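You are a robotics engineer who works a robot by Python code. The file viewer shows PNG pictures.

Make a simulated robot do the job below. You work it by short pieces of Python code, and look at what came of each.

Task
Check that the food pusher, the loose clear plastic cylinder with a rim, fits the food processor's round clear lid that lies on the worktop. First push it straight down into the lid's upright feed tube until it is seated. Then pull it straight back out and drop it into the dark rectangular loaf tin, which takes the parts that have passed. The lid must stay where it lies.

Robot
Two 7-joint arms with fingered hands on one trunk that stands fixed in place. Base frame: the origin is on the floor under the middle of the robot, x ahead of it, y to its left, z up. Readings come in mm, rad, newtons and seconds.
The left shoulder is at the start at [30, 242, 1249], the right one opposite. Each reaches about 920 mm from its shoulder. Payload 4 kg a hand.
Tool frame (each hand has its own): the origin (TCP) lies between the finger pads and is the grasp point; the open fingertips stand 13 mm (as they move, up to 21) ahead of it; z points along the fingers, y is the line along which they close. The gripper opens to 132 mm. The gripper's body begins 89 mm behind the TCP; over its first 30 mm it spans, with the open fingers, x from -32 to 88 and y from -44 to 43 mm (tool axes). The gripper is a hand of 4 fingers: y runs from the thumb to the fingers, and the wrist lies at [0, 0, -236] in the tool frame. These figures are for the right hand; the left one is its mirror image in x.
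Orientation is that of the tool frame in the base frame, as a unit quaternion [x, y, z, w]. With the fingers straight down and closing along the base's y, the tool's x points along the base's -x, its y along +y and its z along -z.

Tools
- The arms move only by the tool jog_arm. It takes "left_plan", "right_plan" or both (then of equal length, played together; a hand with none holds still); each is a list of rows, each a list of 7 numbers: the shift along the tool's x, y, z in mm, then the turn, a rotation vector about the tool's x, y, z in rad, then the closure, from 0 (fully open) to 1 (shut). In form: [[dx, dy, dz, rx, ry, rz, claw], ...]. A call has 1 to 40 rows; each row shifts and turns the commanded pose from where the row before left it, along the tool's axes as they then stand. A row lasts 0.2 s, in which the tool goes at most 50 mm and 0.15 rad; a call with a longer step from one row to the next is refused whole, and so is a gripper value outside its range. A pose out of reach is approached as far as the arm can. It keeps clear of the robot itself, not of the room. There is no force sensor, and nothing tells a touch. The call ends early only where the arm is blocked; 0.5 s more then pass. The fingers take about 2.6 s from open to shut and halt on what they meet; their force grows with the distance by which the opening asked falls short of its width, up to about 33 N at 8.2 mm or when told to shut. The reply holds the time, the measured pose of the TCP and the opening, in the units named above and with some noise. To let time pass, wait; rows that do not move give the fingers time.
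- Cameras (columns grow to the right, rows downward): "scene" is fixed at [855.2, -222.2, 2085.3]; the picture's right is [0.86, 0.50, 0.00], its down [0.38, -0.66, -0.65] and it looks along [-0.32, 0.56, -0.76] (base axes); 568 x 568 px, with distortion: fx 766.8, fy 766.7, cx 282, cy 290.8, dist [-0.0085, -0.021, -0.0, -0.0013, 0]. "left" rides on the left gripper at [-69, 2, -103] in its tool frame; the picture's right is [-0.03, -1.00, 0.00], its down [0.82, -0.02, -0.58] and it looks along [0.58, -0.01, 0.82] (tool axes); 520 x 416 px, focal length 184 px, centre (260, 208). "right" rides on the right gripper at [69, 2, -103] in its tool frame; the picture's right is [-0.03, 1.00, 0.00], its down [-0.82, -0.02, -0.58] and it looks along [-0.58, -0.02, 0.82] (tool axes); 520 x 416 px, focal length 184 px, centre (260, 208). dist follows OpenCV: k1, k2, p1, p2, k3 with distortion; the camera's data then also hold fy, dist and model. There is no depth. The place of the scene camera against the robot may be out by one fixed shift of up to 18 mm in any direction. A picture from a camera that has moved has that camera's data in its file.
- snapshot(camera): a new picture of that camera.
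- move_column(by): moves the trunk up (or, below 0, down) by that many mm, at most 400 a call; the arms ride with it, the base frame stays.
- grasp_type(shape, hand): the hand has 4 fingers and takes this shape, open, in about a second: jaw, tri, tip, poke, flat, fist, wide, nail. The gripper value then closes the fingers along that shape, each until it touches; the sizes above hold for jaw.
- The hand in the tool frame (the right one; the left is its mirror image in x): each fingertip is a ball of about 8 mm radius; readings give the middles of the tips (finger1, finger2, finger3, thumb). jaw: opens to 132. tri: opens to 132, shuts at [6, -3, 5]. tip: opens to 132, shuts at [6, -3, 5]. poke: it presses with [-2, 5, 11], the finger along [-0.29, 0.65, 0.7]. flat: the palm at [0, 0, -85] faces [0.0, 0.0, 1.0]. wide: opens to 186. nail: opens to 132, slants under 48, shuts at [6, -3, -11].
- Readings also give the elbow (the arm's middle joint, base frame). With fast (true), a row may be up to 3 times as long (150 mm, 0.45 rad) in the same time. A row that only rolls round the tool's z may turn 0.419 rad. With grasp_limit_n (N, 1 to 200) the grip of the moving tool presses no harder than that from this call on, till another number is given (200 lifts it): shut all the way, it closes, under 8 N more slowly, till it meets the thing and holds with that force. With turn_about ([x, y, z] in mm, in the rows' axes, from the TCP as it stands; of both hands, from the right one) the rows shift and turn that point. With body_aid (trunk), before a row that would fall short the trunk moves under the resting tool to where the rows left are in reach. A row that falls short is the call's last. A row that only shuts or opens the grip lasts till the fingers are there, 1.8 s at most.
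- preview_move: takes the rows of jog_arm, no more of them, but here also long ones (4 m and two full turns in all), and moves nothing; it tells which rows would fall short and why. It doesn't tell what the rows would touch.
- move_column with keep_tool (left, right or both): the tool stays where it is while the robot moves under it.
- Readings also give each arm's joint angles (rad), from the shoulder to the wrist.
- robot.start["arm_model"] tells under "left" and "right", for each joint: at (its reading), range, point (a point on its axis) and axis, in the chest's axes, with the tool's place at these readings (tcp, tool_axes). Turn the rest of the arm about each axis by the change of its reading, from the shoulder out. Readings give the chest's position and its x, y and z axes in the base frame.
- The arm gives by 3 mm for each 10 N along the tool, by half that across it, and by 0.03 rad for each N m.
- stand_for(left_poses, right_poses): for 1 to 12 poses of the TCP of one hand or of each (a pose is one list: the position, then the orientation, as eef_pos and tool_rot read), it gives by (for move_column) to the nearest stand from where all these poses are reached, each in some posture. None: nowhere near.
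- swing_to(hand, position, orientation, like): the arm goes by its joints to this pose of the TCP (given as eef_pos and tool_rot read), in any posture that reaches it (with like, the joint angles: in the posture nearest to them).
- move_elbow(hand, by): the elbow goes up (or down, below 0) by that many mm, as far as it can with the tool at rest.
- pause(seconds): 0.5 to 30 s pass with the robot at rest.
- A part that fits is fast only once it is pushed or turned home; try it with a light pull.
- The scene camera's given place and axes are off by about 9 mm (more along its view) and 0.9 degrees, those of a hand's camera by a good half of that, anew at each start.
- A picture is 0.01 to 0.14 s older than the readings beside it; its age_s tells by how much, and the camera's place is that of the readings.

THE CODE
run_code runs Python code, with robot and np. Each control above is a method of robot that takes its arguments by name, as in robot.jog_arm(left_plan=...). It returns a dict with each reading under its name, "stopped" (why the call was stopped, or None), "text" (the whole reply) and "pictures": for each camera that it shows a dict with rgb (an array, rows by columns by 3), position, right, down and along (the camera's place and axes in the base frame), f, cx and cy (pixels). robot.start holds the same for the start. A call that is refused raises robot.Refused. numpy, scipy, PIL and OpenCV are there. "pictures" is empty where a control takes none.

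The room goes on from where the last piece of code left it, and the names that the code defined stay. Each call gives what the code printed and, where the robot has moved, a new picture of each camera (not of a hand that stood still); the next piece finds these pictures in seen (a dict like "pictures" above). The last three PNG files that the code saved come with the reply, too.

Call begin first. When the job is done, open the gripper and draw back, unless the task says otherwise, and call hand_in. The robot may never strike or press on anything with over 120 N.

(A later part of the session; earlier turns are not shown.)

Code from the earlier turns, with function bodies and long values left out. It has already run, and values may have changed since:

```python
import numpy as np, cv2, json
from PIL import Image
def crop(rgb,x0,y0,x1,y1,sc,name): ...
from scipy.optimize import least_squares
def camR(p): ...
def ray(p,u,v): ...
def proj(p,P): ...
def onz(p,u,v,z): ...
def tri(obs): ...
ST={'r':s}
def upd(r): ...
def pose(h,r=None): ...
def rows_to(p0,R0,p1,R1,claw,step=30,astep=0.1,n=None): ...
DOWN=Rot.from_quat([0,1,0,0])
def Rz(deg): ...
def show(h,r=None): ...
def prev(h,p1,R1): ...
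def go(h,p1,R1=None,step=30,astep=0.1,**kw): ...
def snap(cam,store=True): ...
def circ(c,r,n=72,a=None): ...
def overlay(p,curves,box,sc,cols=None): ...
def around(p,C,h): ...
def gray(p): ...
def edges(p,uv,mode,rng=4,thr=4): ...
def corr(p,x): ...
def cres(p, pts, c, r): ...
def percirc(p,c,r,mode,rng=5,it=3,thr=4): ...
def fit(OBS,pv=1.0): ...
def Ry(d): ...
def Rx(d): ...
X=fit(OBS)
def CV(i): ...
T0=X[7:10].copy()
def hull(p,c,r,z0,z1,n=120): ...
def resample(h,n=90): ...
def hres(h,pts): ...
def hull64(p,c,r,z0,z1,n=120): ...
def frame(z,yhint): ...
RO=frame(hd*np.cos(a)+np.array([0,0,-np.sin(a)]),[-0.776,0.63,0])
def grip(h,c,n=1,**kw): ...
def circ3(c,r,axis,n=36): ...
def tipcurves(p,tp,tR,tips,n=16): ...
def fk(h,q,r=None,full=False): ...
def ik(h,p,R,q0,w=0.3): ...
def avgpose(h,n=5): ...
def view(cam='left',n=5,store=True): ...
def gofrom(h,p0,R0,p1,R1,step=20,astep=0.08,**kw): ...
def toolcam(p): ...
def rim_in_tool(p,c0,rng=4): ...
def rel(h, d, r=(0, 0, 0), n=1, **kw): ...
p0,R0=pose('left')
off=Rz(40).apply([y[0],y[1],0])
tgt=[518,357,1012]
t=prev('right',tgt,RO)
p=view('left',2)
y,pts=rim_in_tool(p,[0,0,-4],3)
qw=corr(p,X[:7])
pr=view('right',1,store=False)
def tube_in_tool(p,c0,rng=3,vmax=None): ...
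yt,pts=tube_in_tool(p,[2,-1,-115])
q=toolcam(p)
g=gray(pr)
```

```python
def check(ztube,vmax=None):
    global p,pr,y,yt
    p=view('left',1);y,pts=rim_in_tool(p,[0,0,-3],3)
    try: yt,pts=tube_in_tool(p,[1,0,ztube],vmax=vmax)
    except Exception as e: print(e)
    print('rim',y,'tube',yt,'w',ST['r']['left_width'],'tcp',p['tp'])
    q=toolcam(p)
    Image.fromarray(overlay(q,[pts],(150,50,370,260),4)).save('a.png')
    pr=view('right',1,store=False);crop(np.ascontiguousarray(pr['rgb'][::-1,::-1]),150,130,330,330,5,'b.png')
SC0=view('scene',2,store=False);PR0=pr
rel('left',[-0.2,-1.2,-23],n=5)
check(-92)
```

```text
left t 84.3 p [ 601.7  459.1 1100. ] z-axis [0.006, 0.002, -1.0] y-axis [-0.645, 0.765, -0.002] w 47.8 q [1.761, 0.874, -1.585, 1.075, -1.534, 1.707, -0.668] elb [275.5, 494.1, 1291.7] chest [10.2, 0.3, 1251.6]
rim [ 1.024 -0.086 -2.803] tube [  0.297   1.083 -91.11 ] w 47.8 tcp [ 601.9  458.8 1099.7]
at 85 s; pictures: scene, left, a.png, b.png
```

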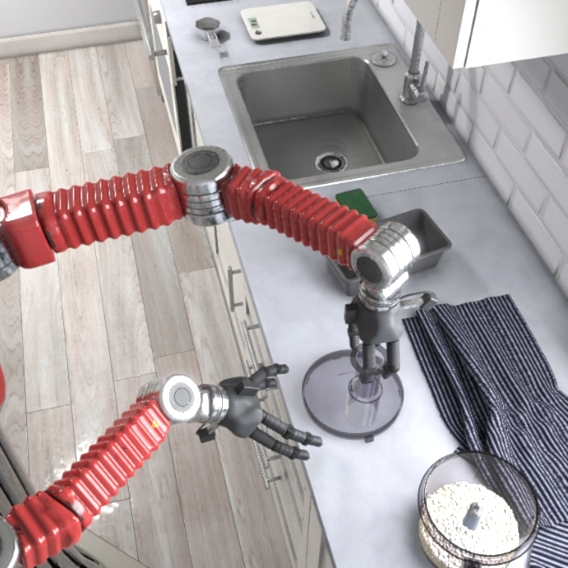

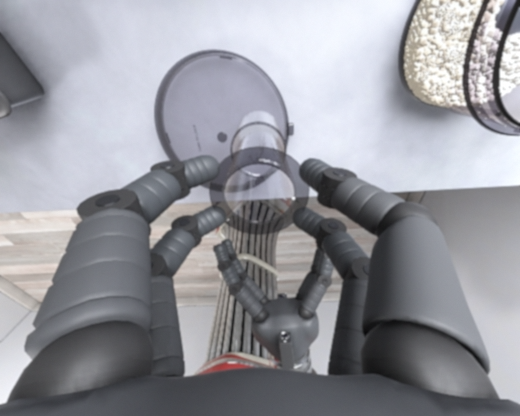

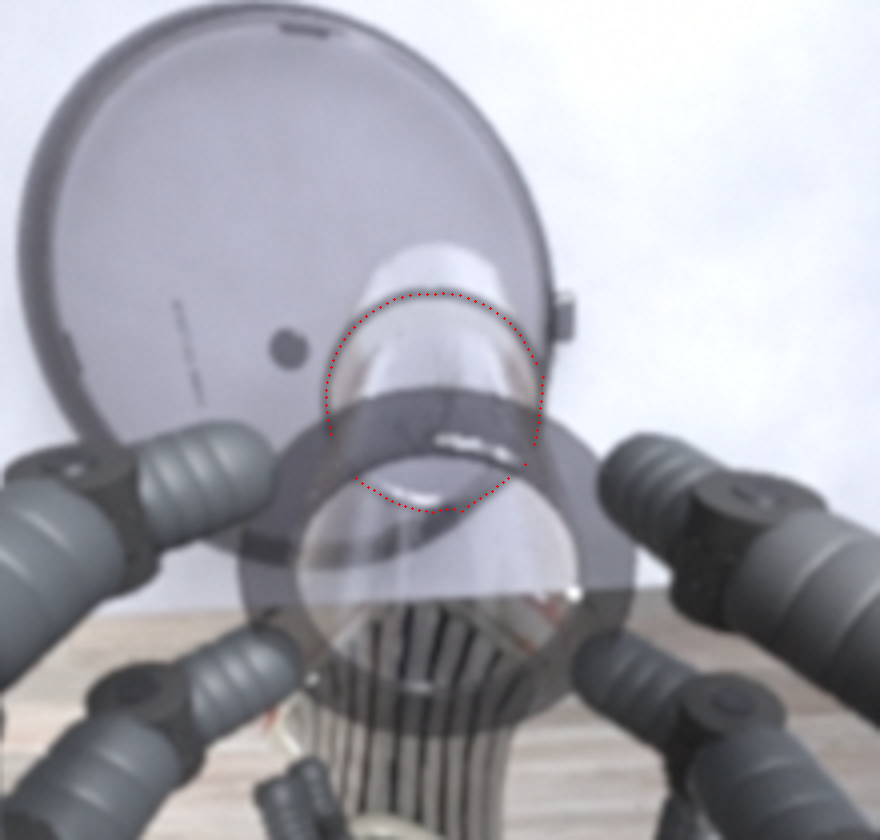

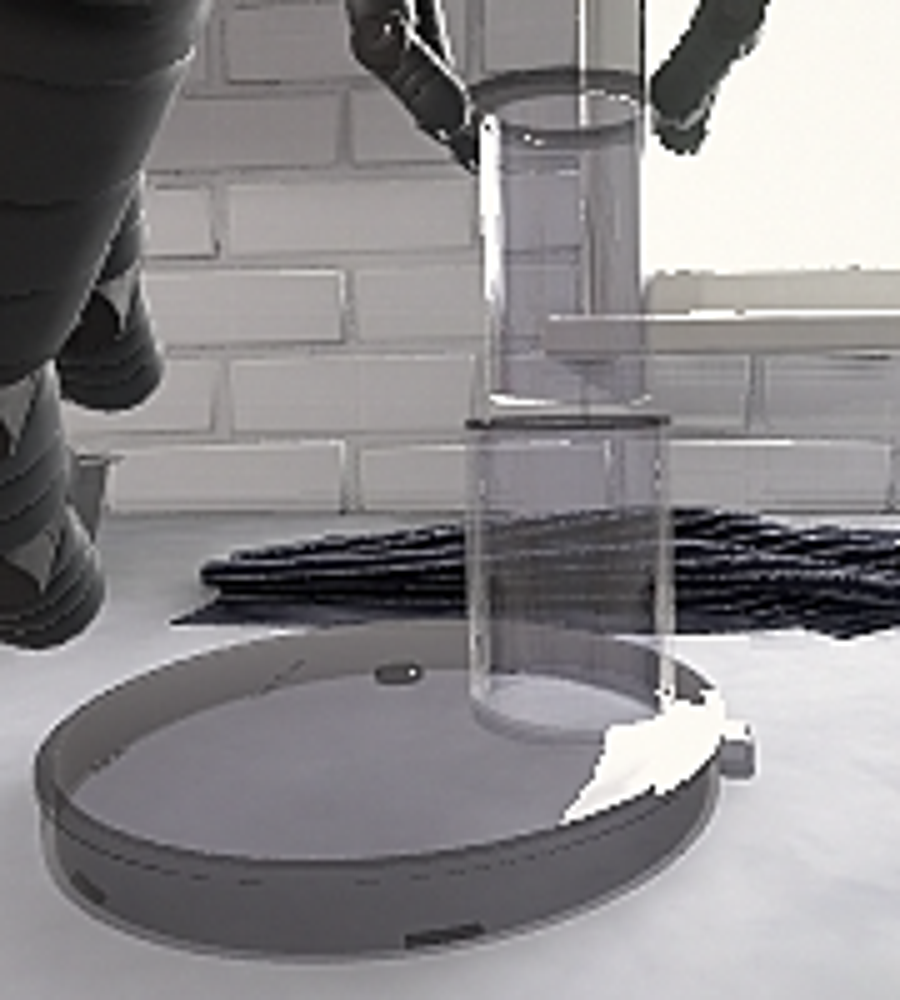

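```python
rel('left',[-0.3,0.5,-25],n=8)
check(-66)
```

```text
left t 87.3 p [ 601.9  460.4 1075.1] z-axis [0.006, 0.002, -1.0] y-axis [-0.645, 0.765, -0.002] w 47.8 q [1.719, 0.887, -1.588, 1.096, -1.541, 1.663, -0.661] elb [271.0, 495.9, 1284.2] chest [10.3, 0.3, 1251.6]
rim [ 1.058 -0.052 -2.887] tube [  0.347  -0.049 -66.783] w 47.8 tcp [ 601.8  460.4 1075.3]
at 88 s; pictures: scene, left, a.png, b.png
```

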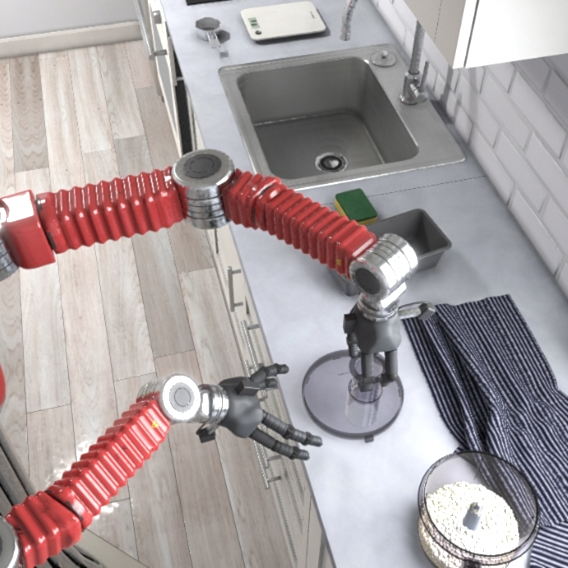

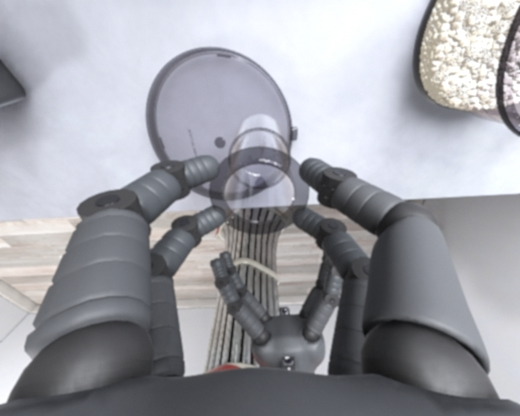

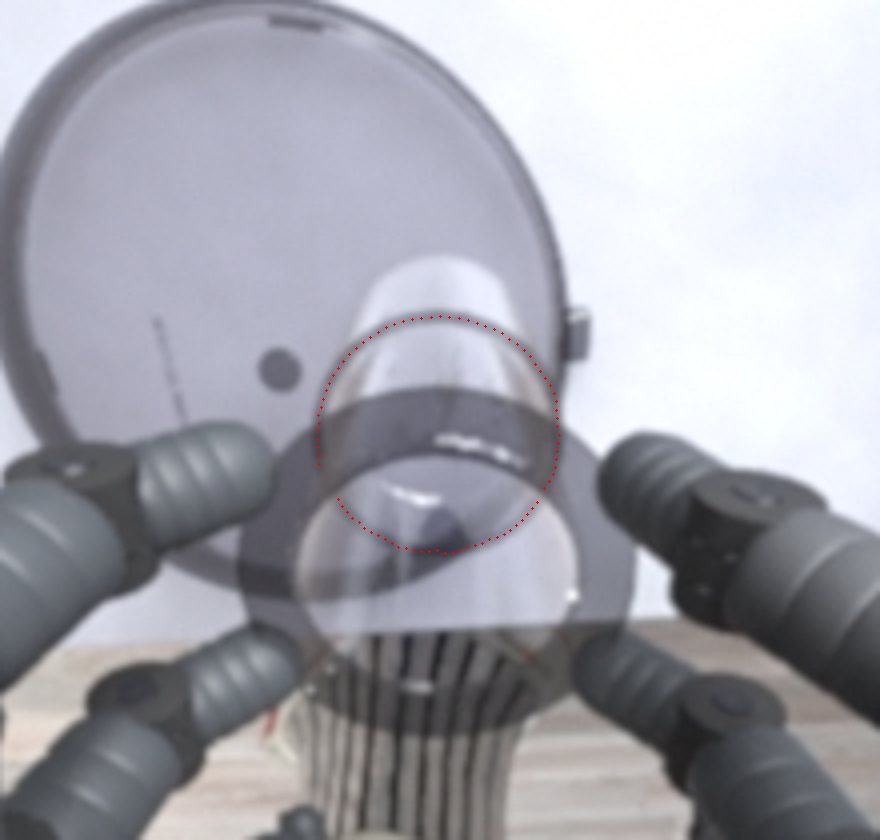

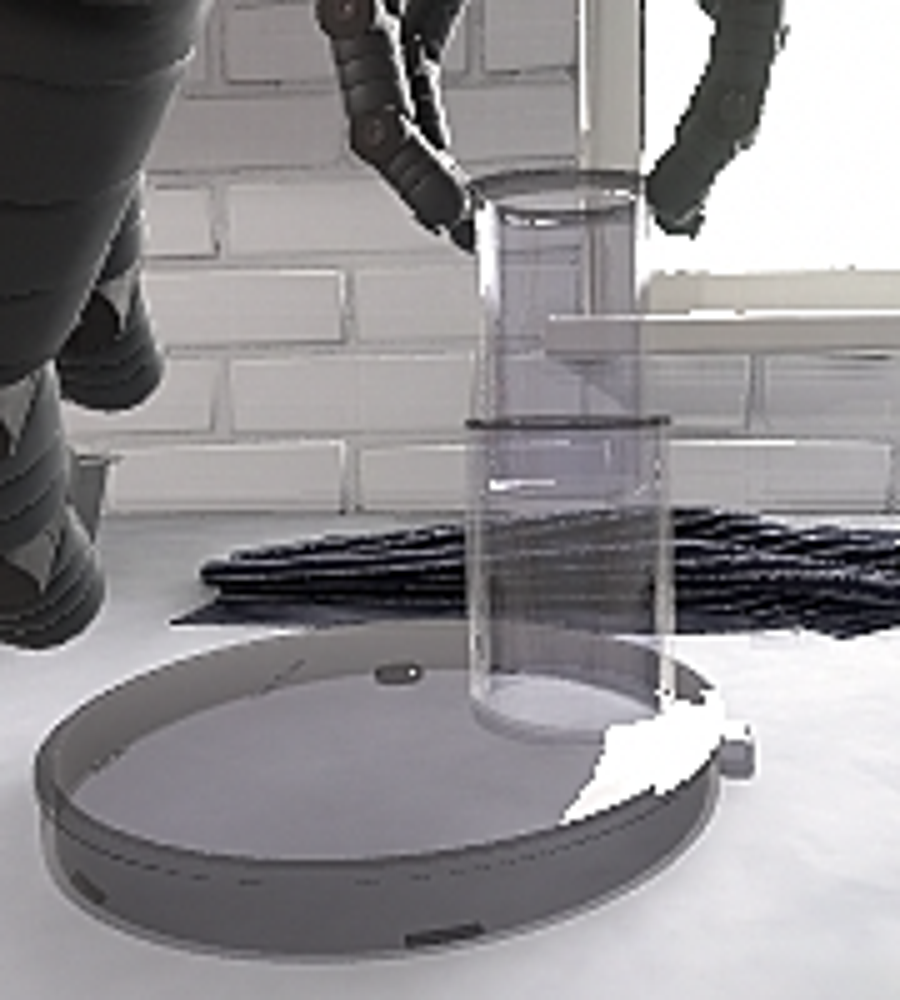

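```python
rel('left',[-0.3,-0.3,-47],n=12)
check(-19.5)
```

```text
left t 91.1 p [ 601.6  460.6 1027.5] z-axis [0.004, -0.001, -1.0] y-axis [-0.645, 0.765, -0.003] w 47.8 q [1.642, 0.897, -1.595, 1.112, -1.553, 1.581, -0.656] elb [273.5, 503.6, 1259.9] chest [10.4, 0.2, 1251.6]
rim [ 0.894 -0.08  -2.963] tube [ -0.165   0.358 -19.736] w 47.8 tcp [ 601.6  460.4 1027.6]
at 92 s; pictures: scene, left, a.png, b.png
```

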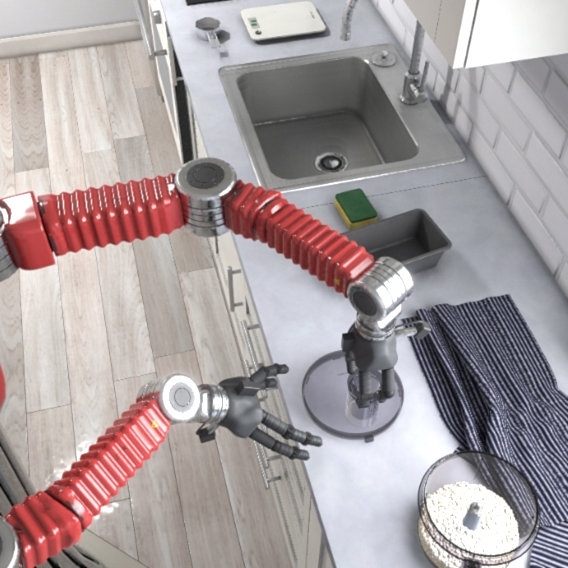

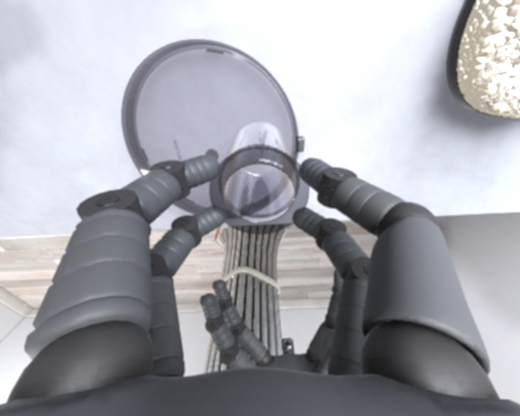

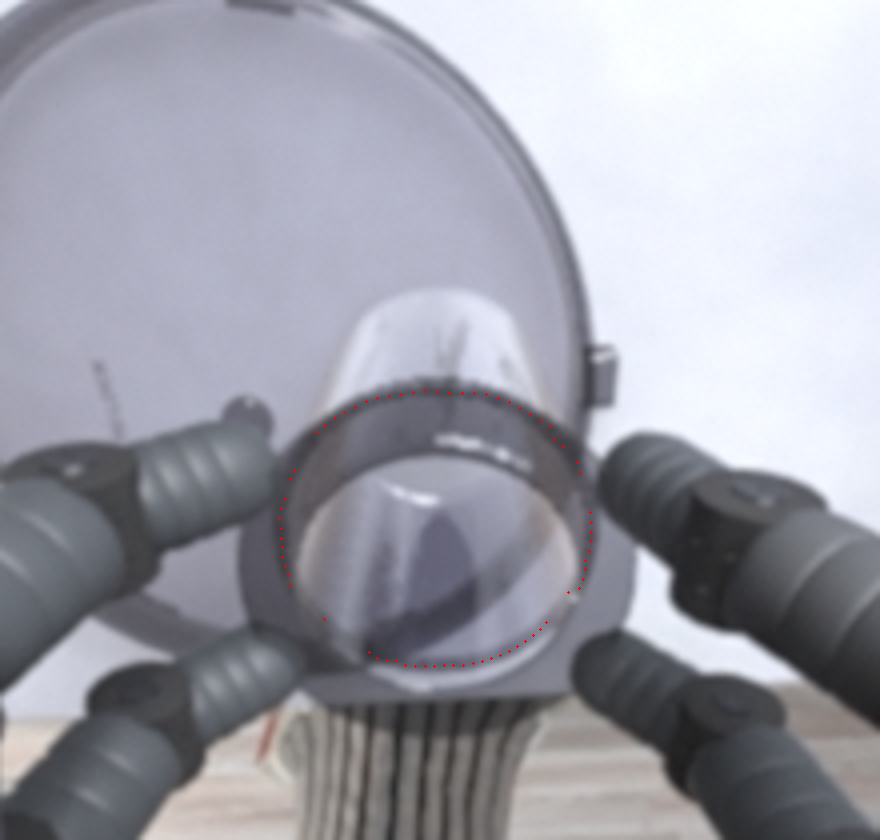

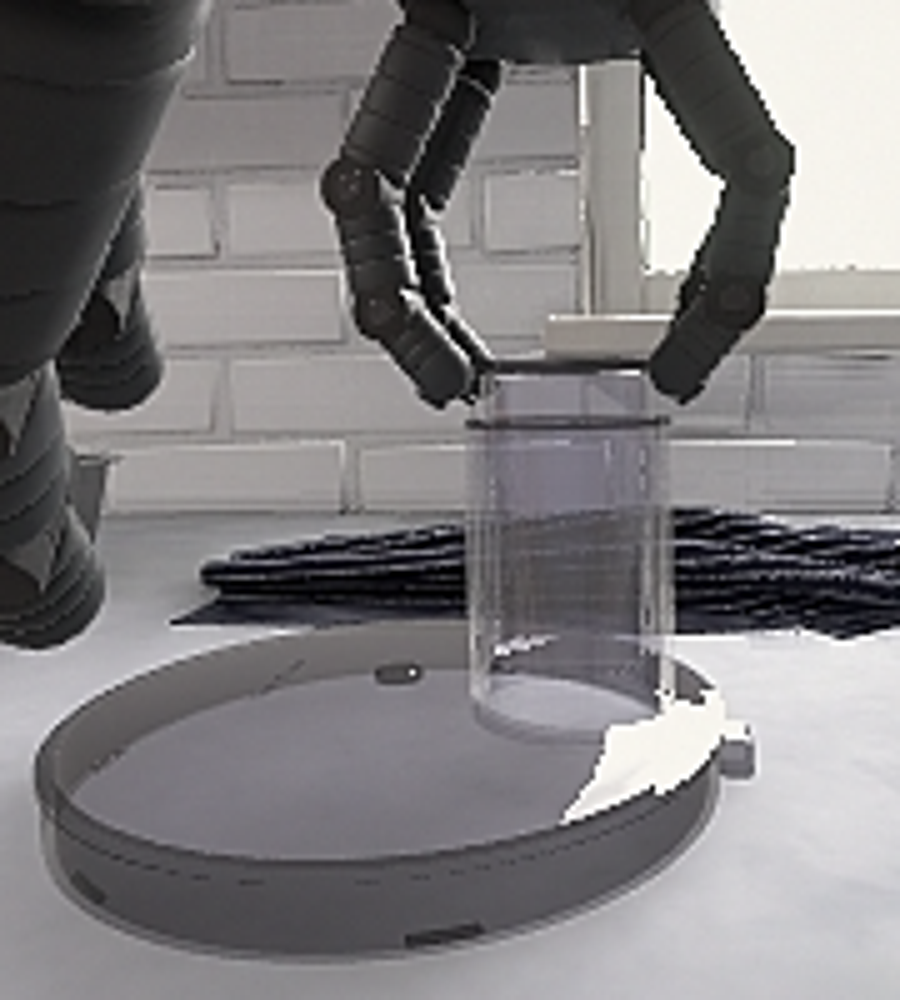

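```python
rel('left',[0,0,-11],n=6)
check(-8.5)
crop(np.ascontiguousarray(pr['rgb'][::-1,::-1]),220,180,310,290,10,'c.png')
```

```text
left t 93.4 p [ 601.3  460.2 1018.7] z-axis [0.004, -0.001, -1.0] y-axis [-0.645, 0.765, -0.003] w 47.8 q [1.625, 0.897, -1.597, 1.114, -1.557, 1.562, -0.654] elb [273.6, 498.0, 1257.3] chest [10.2, 0.3, 1251.6]
rim [ 0.958 -0.052 -3.012] tube [ 0.58   0.246 -9.31 ] w 47.8 tcp [ 601.4  460.  1018.8]
at 94 s; pictures: scene, left, a.png, b.png, c.png
```

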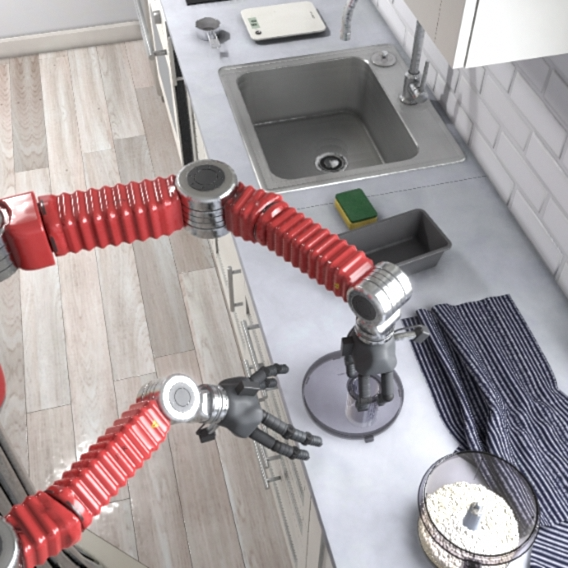

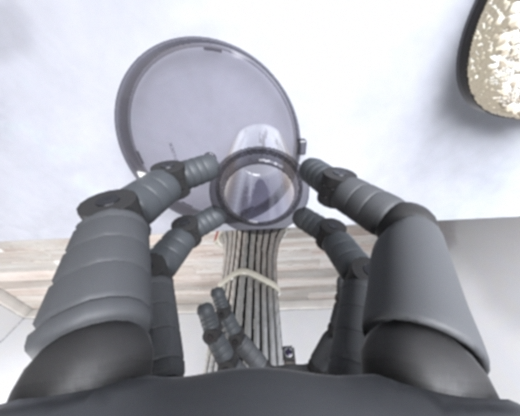

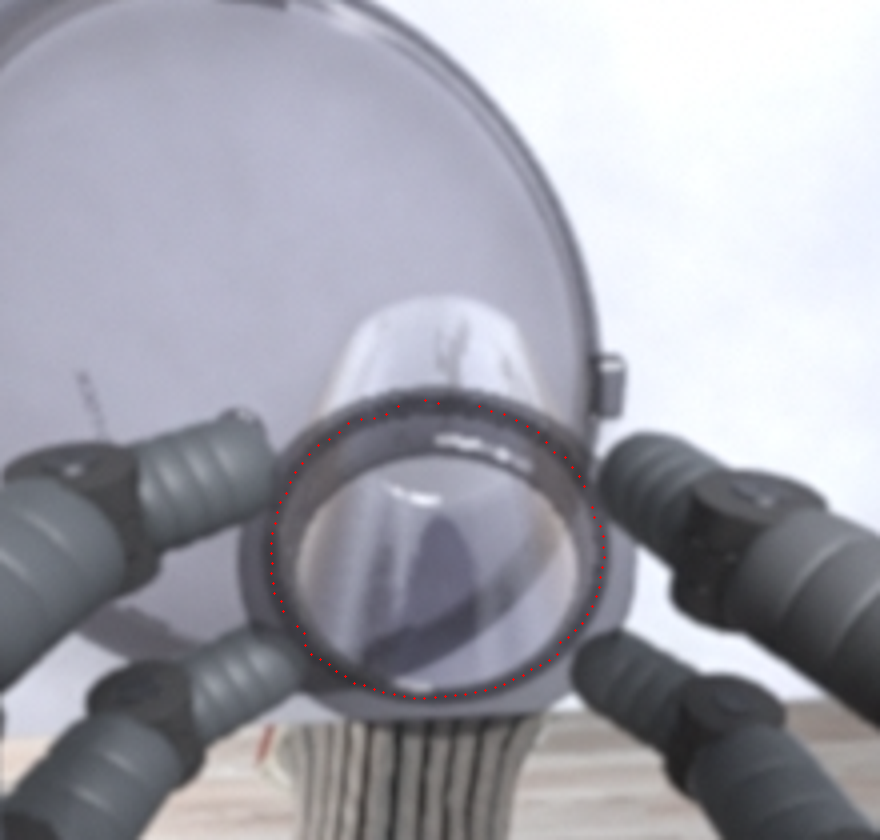

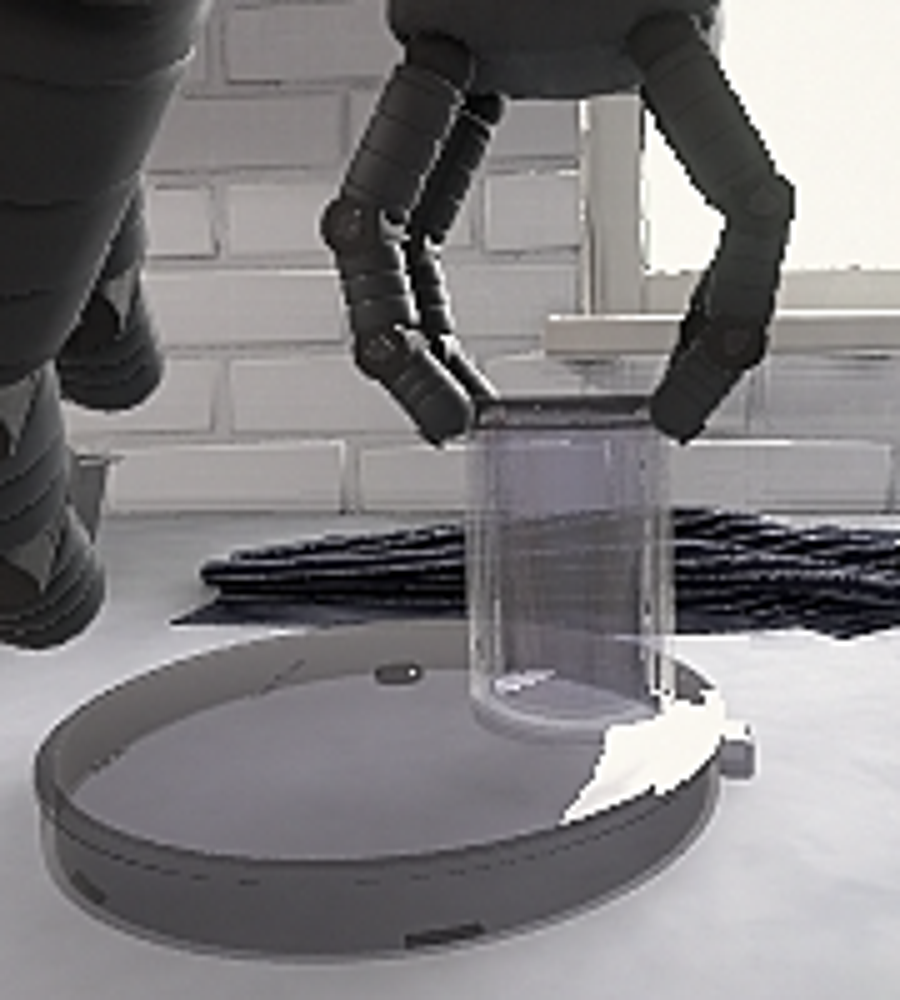

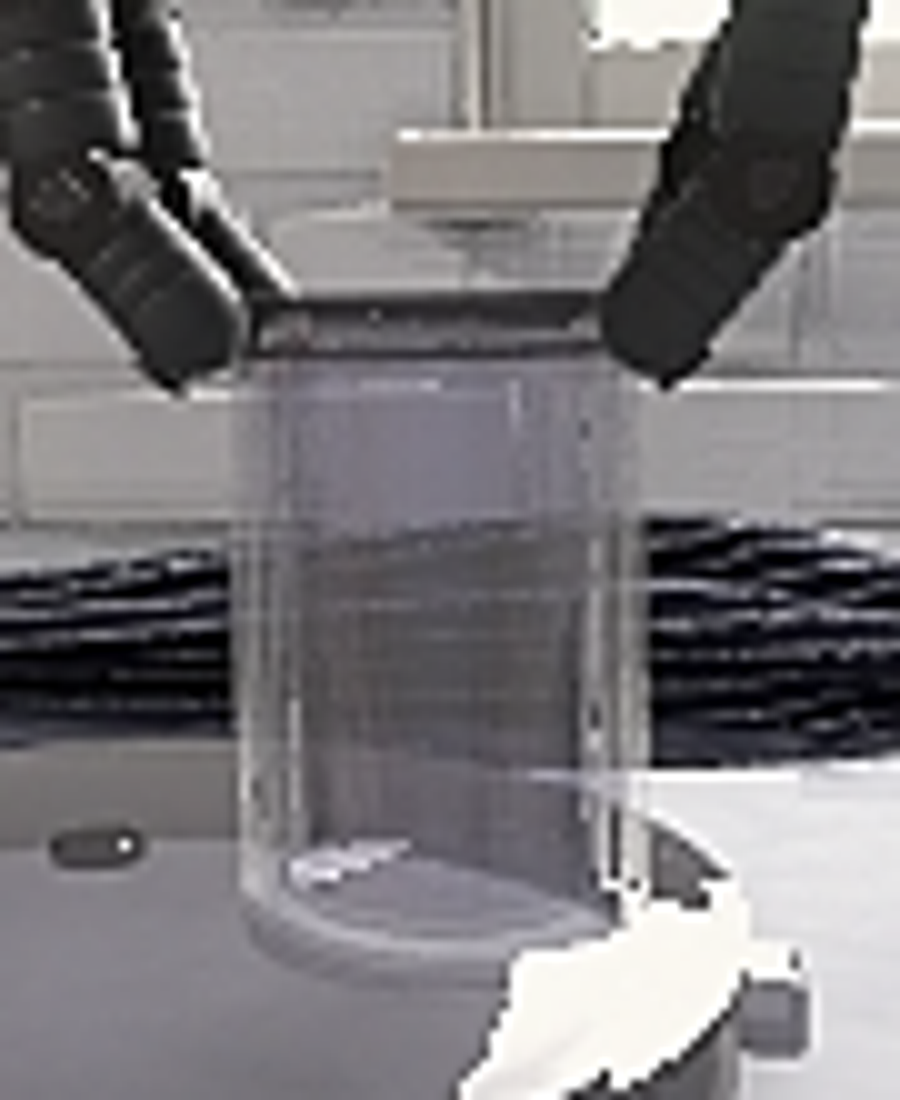

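```python
rel('left',[0,0,-5],n=5)
check(-4.5)
print(p['tips'])
crop(np.ascontiguousarray(pr['rgb'][::-1,::-1]),220,180,310,290,10,'c.png')
```

```text
left t 95.5 p [ 601.   460.8 1014.9] z-axis [0.006, 0.002, -1.0] y-axis [-0.643, 0.766, -0.002] w 47.8 q [1.62, 0.899, -1.597, 1.115, -1.559, 1.557, -0.654] elb [274.7, 498.9, 1258.1] chest [9.8, 0.1, 1251.7]
rim [ 1.053  0.113 -2.508] tube [ 1.855 -0.277 -6.295] w 47.8 tcp [ 601.   460.8 1014.6]
[[-17.9  32.4   4.7]
 [ 18.1  31.1   5.1]
 [ 18.8 -31.5   5.3]
 [-18.2 -30.6   5. ]]
at 97 s; pictures: scene, a.png, b.png, c.png
```

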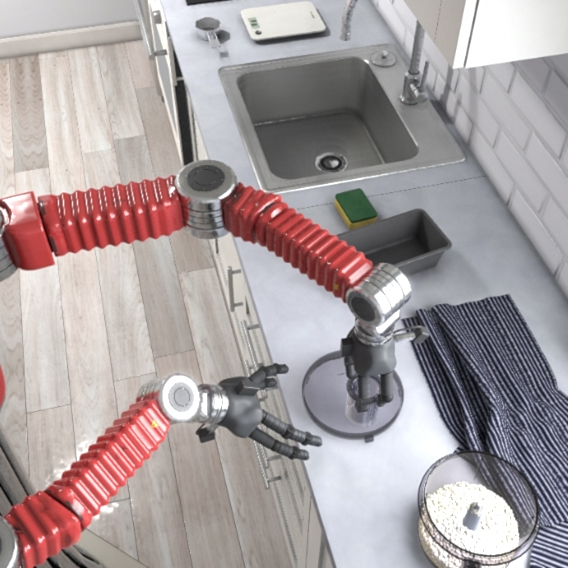

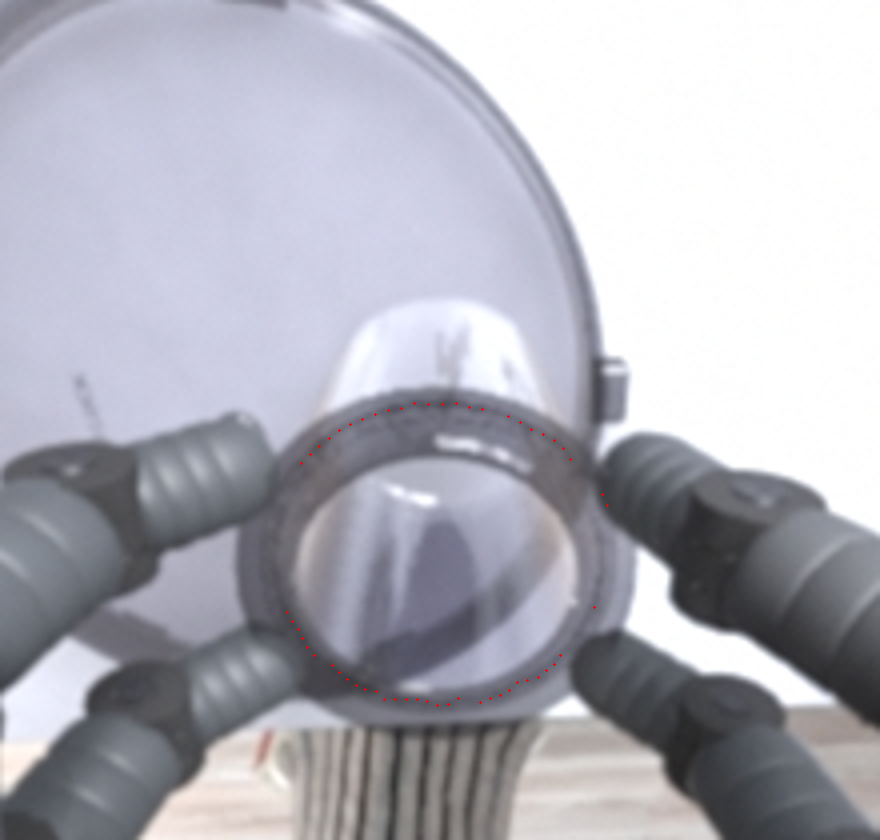

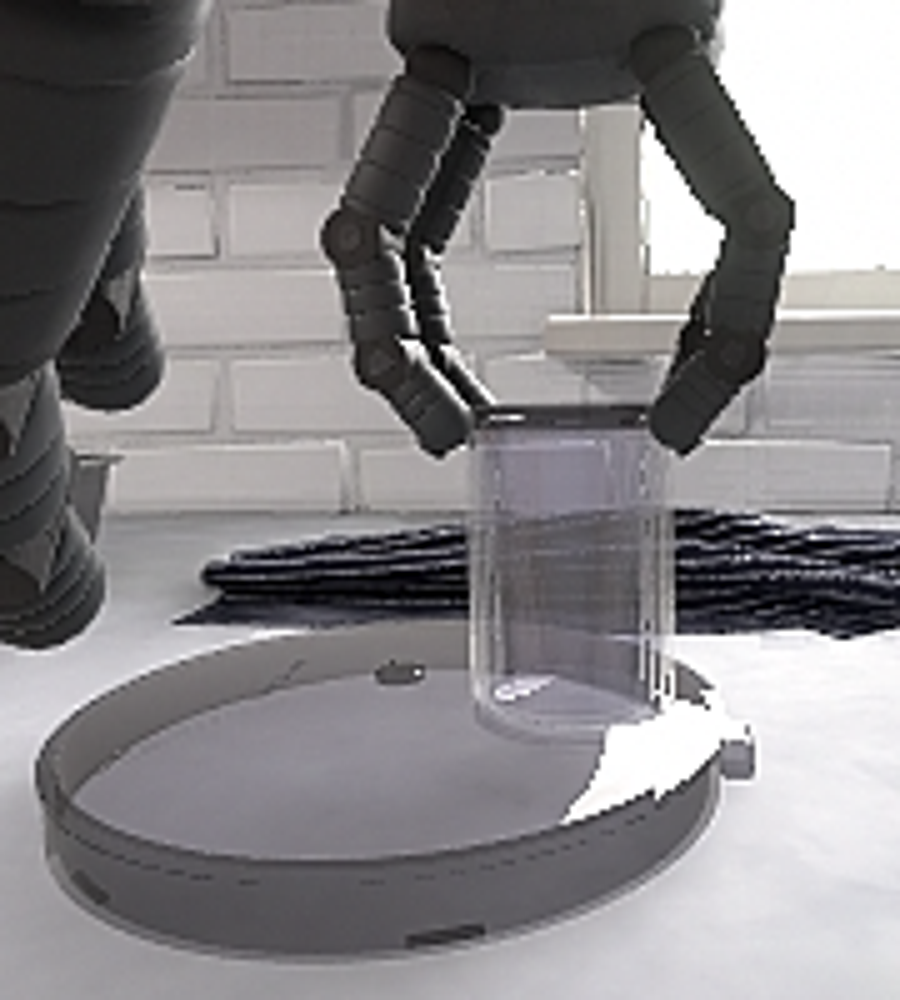

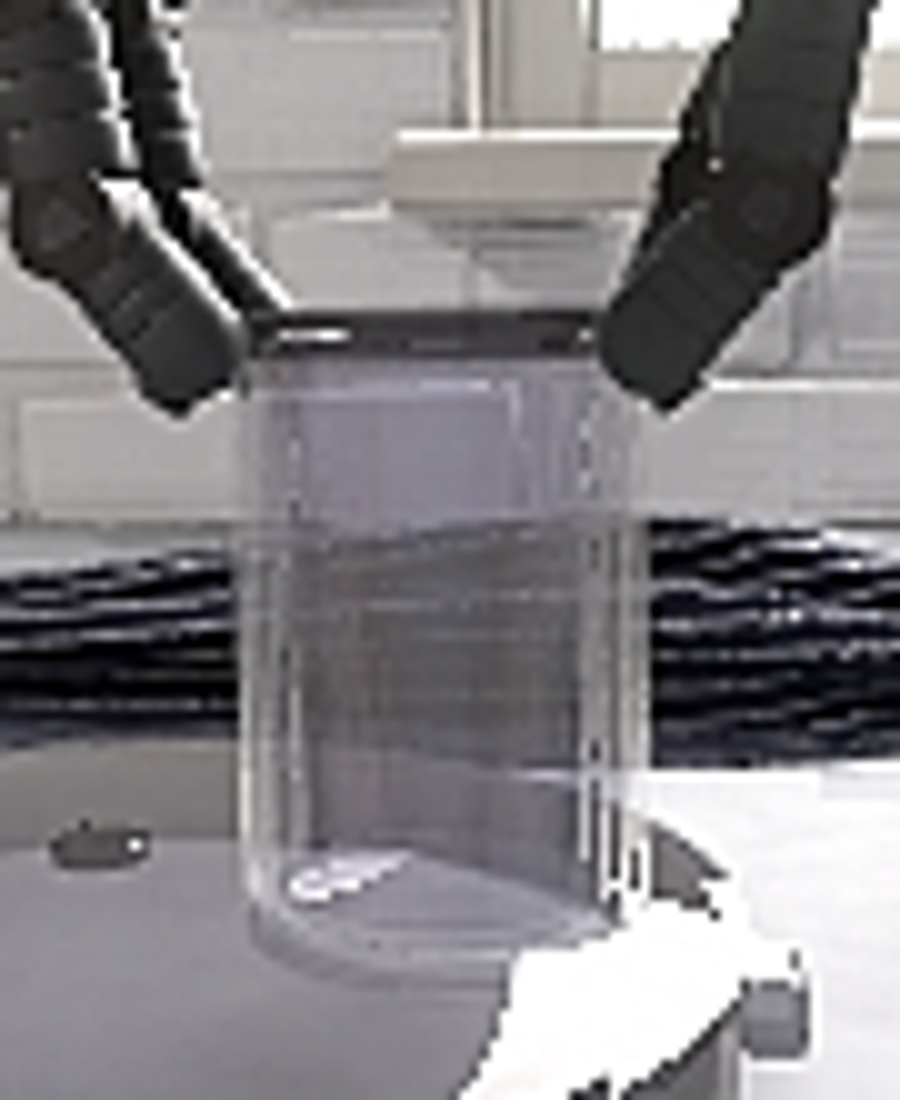

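```python
prA=pr
rel('left',[0,0,-2],n=3)
check(-5.5)
print(p['tips'])
a=np.ascontiguousarray(prA['rgb'][::-1,::-1])[180:290,220:310];b=np.ascontiguousarray(pr['rgb'][::-1,::-1])[180:290,220:310]
crop(np.hstack([a,b]),0,0,180,110,8,'c.png')
for nm,im in (('before',prA),('after',pr)):
    g=gray(im)[::-1,::-1]; print(nm,g[206:220,262:275].mean(1).round(0), 'sill',g[189:204,262:275].mean(1).round(0))
```

```text
left t 97.5 p [ 601.7  460.4 1014.7] z-axis [0.008, 0.003, -1.0] y-axis [-0.643, 0.766, -0.003] w 48.0 q [1.653, 0.899, -1.651, 1.117, -1.529, 1.536, -0.653] elb [271.5, 501.2, 1259.1] chest [9.9, -0.0, 1250.4]
rim [ 1.038  0.25  -1.96 ] tube [ 1.904 -0.437 -5.638] w 48.0 tcp [ 601.7  460.4 1014.6]
[[-17.9  32.4   4.7]
 [ 18.1  31.1   5.1]
 [ 18.8 -31.5   5.3]
 [-18.2 -30.6   5. ]]
before [148. 160. 161. 174. 144.  64.  57.  62.  70.  66. 128. 129. 159. 144.] sill [164. 163. 160. 145. 246. 165. 152. 157. 157. 157. 161. 133. 137. 109. 142.]
after [151. 164. 164. 174. 160.  75.  56.  64.  62.  70. 122. 133. 162. 151.] sill [166. 164. 161. 144. 248. 174. 152. 159. 159. 159. 163. 137. 146. 121. 143.]
at 99 s; pictures: scene, a.png, b.png, c.png
```

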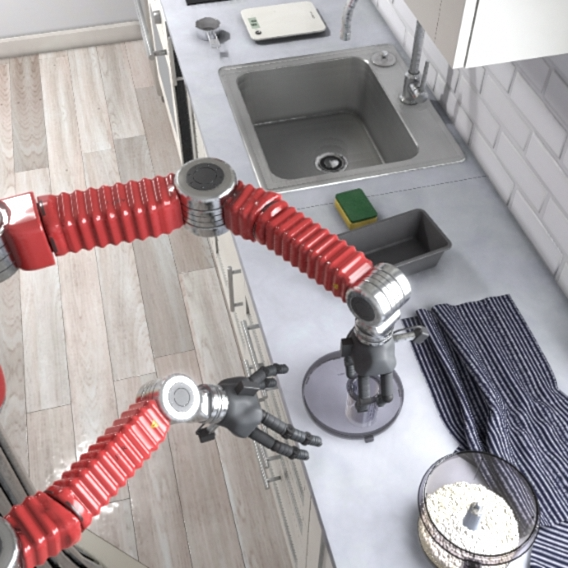

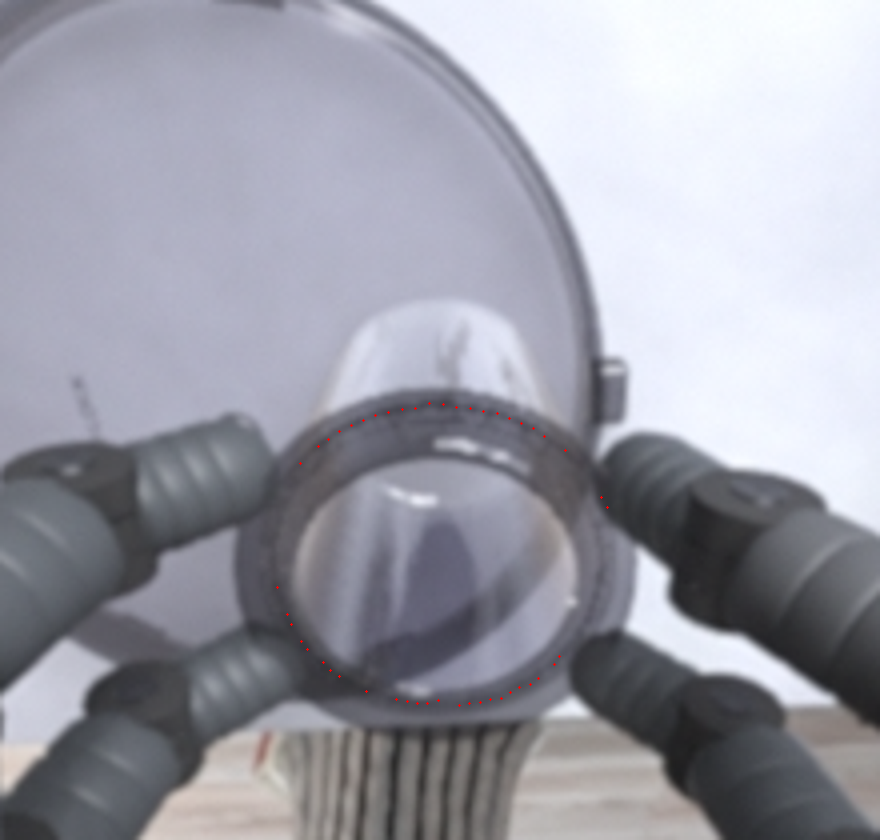

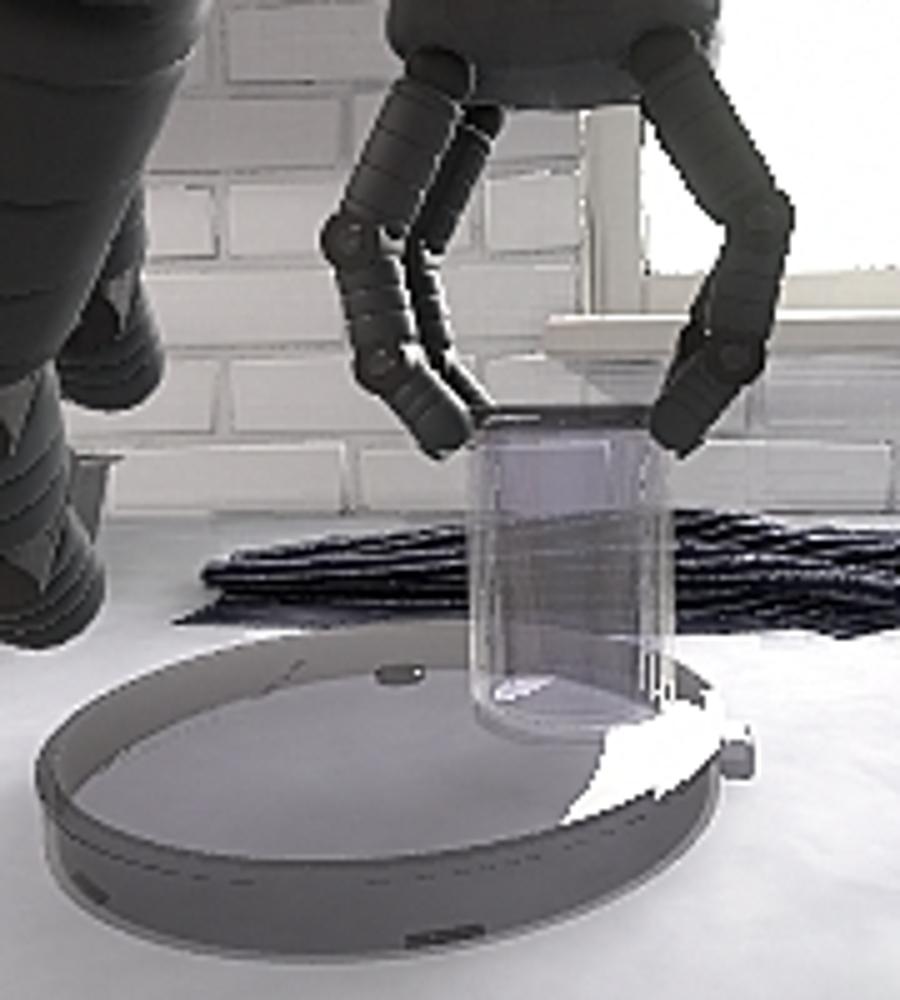

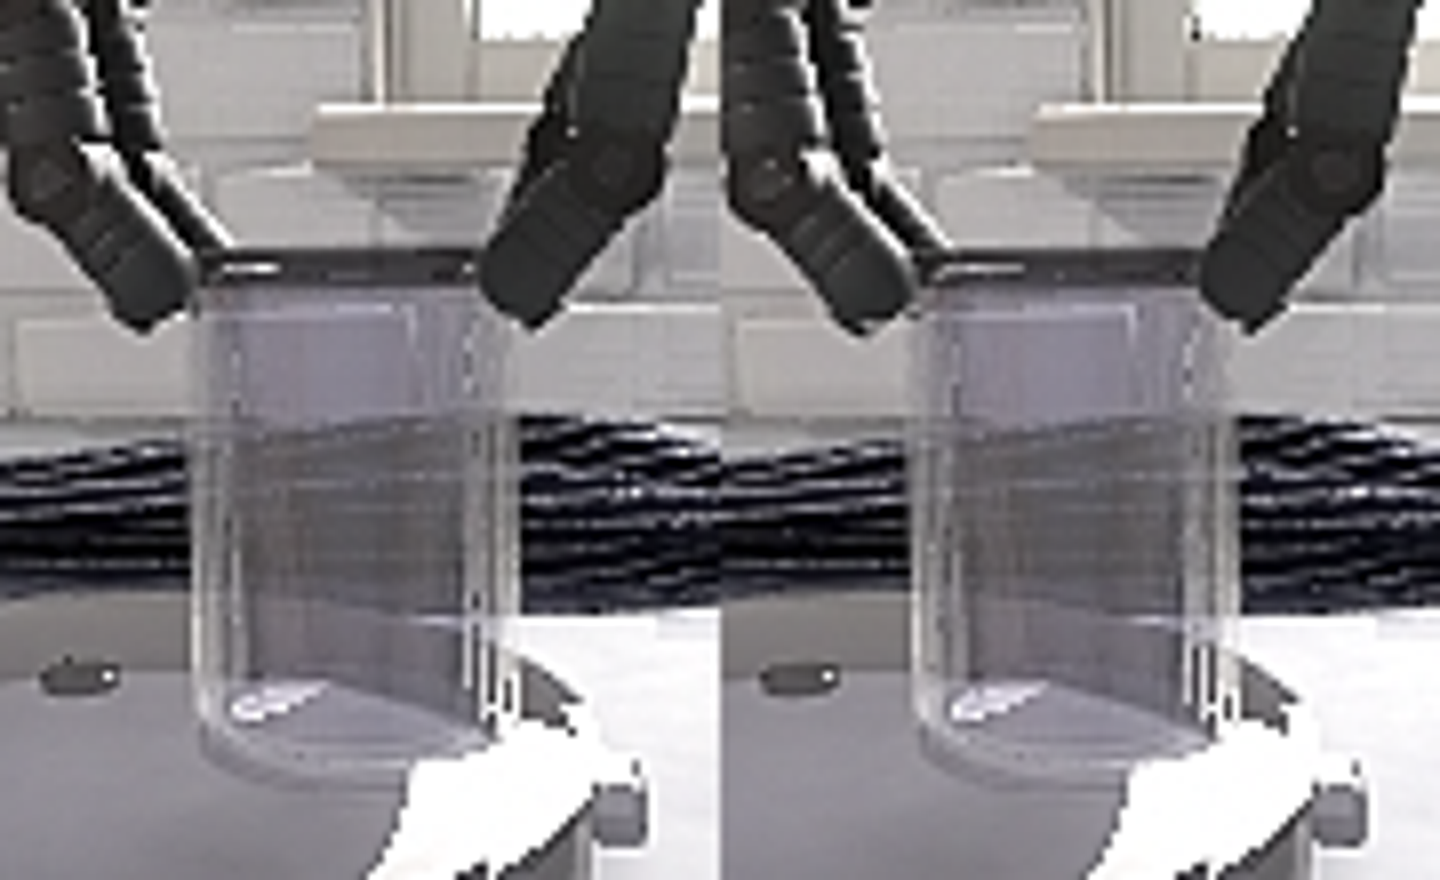

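```python
upd(robot.pause(seconds=1.5))
rel('left',[0,0,12],n=8)
check(-15)
a=np.ascontiguousarray(PR0['rgb'][::-1,::-1])[180:330,150:310];b=np.ascontiguousarray(pr['rgb'][::-1,::-1])[180:330,150:310]
crop(np.hstack([a,b]),0,0,320,150,5,'c.png')
```

```text
left t 101.9 p [ 600.2  461.6 1023.1] z-axis [0.004, -0.001, -1.0] y-axis [-0.646, 0.763, -0.003] w 48.0 q [1.665, 0.897, -1.646, 1.114, -1.525, 1.555, -0.656] elb [273.8, 501.9, 1263.4] chest [10.8, -0.0, 1249.8]
rim [ 0.686  0.065 -3.195] tube [  0.651  -0.388 -14.416] w 48.1 tcp [ 600.2  461.7 1023. ]
at 103 s; pictures: scene, left, a.png, b.png, c.png
```

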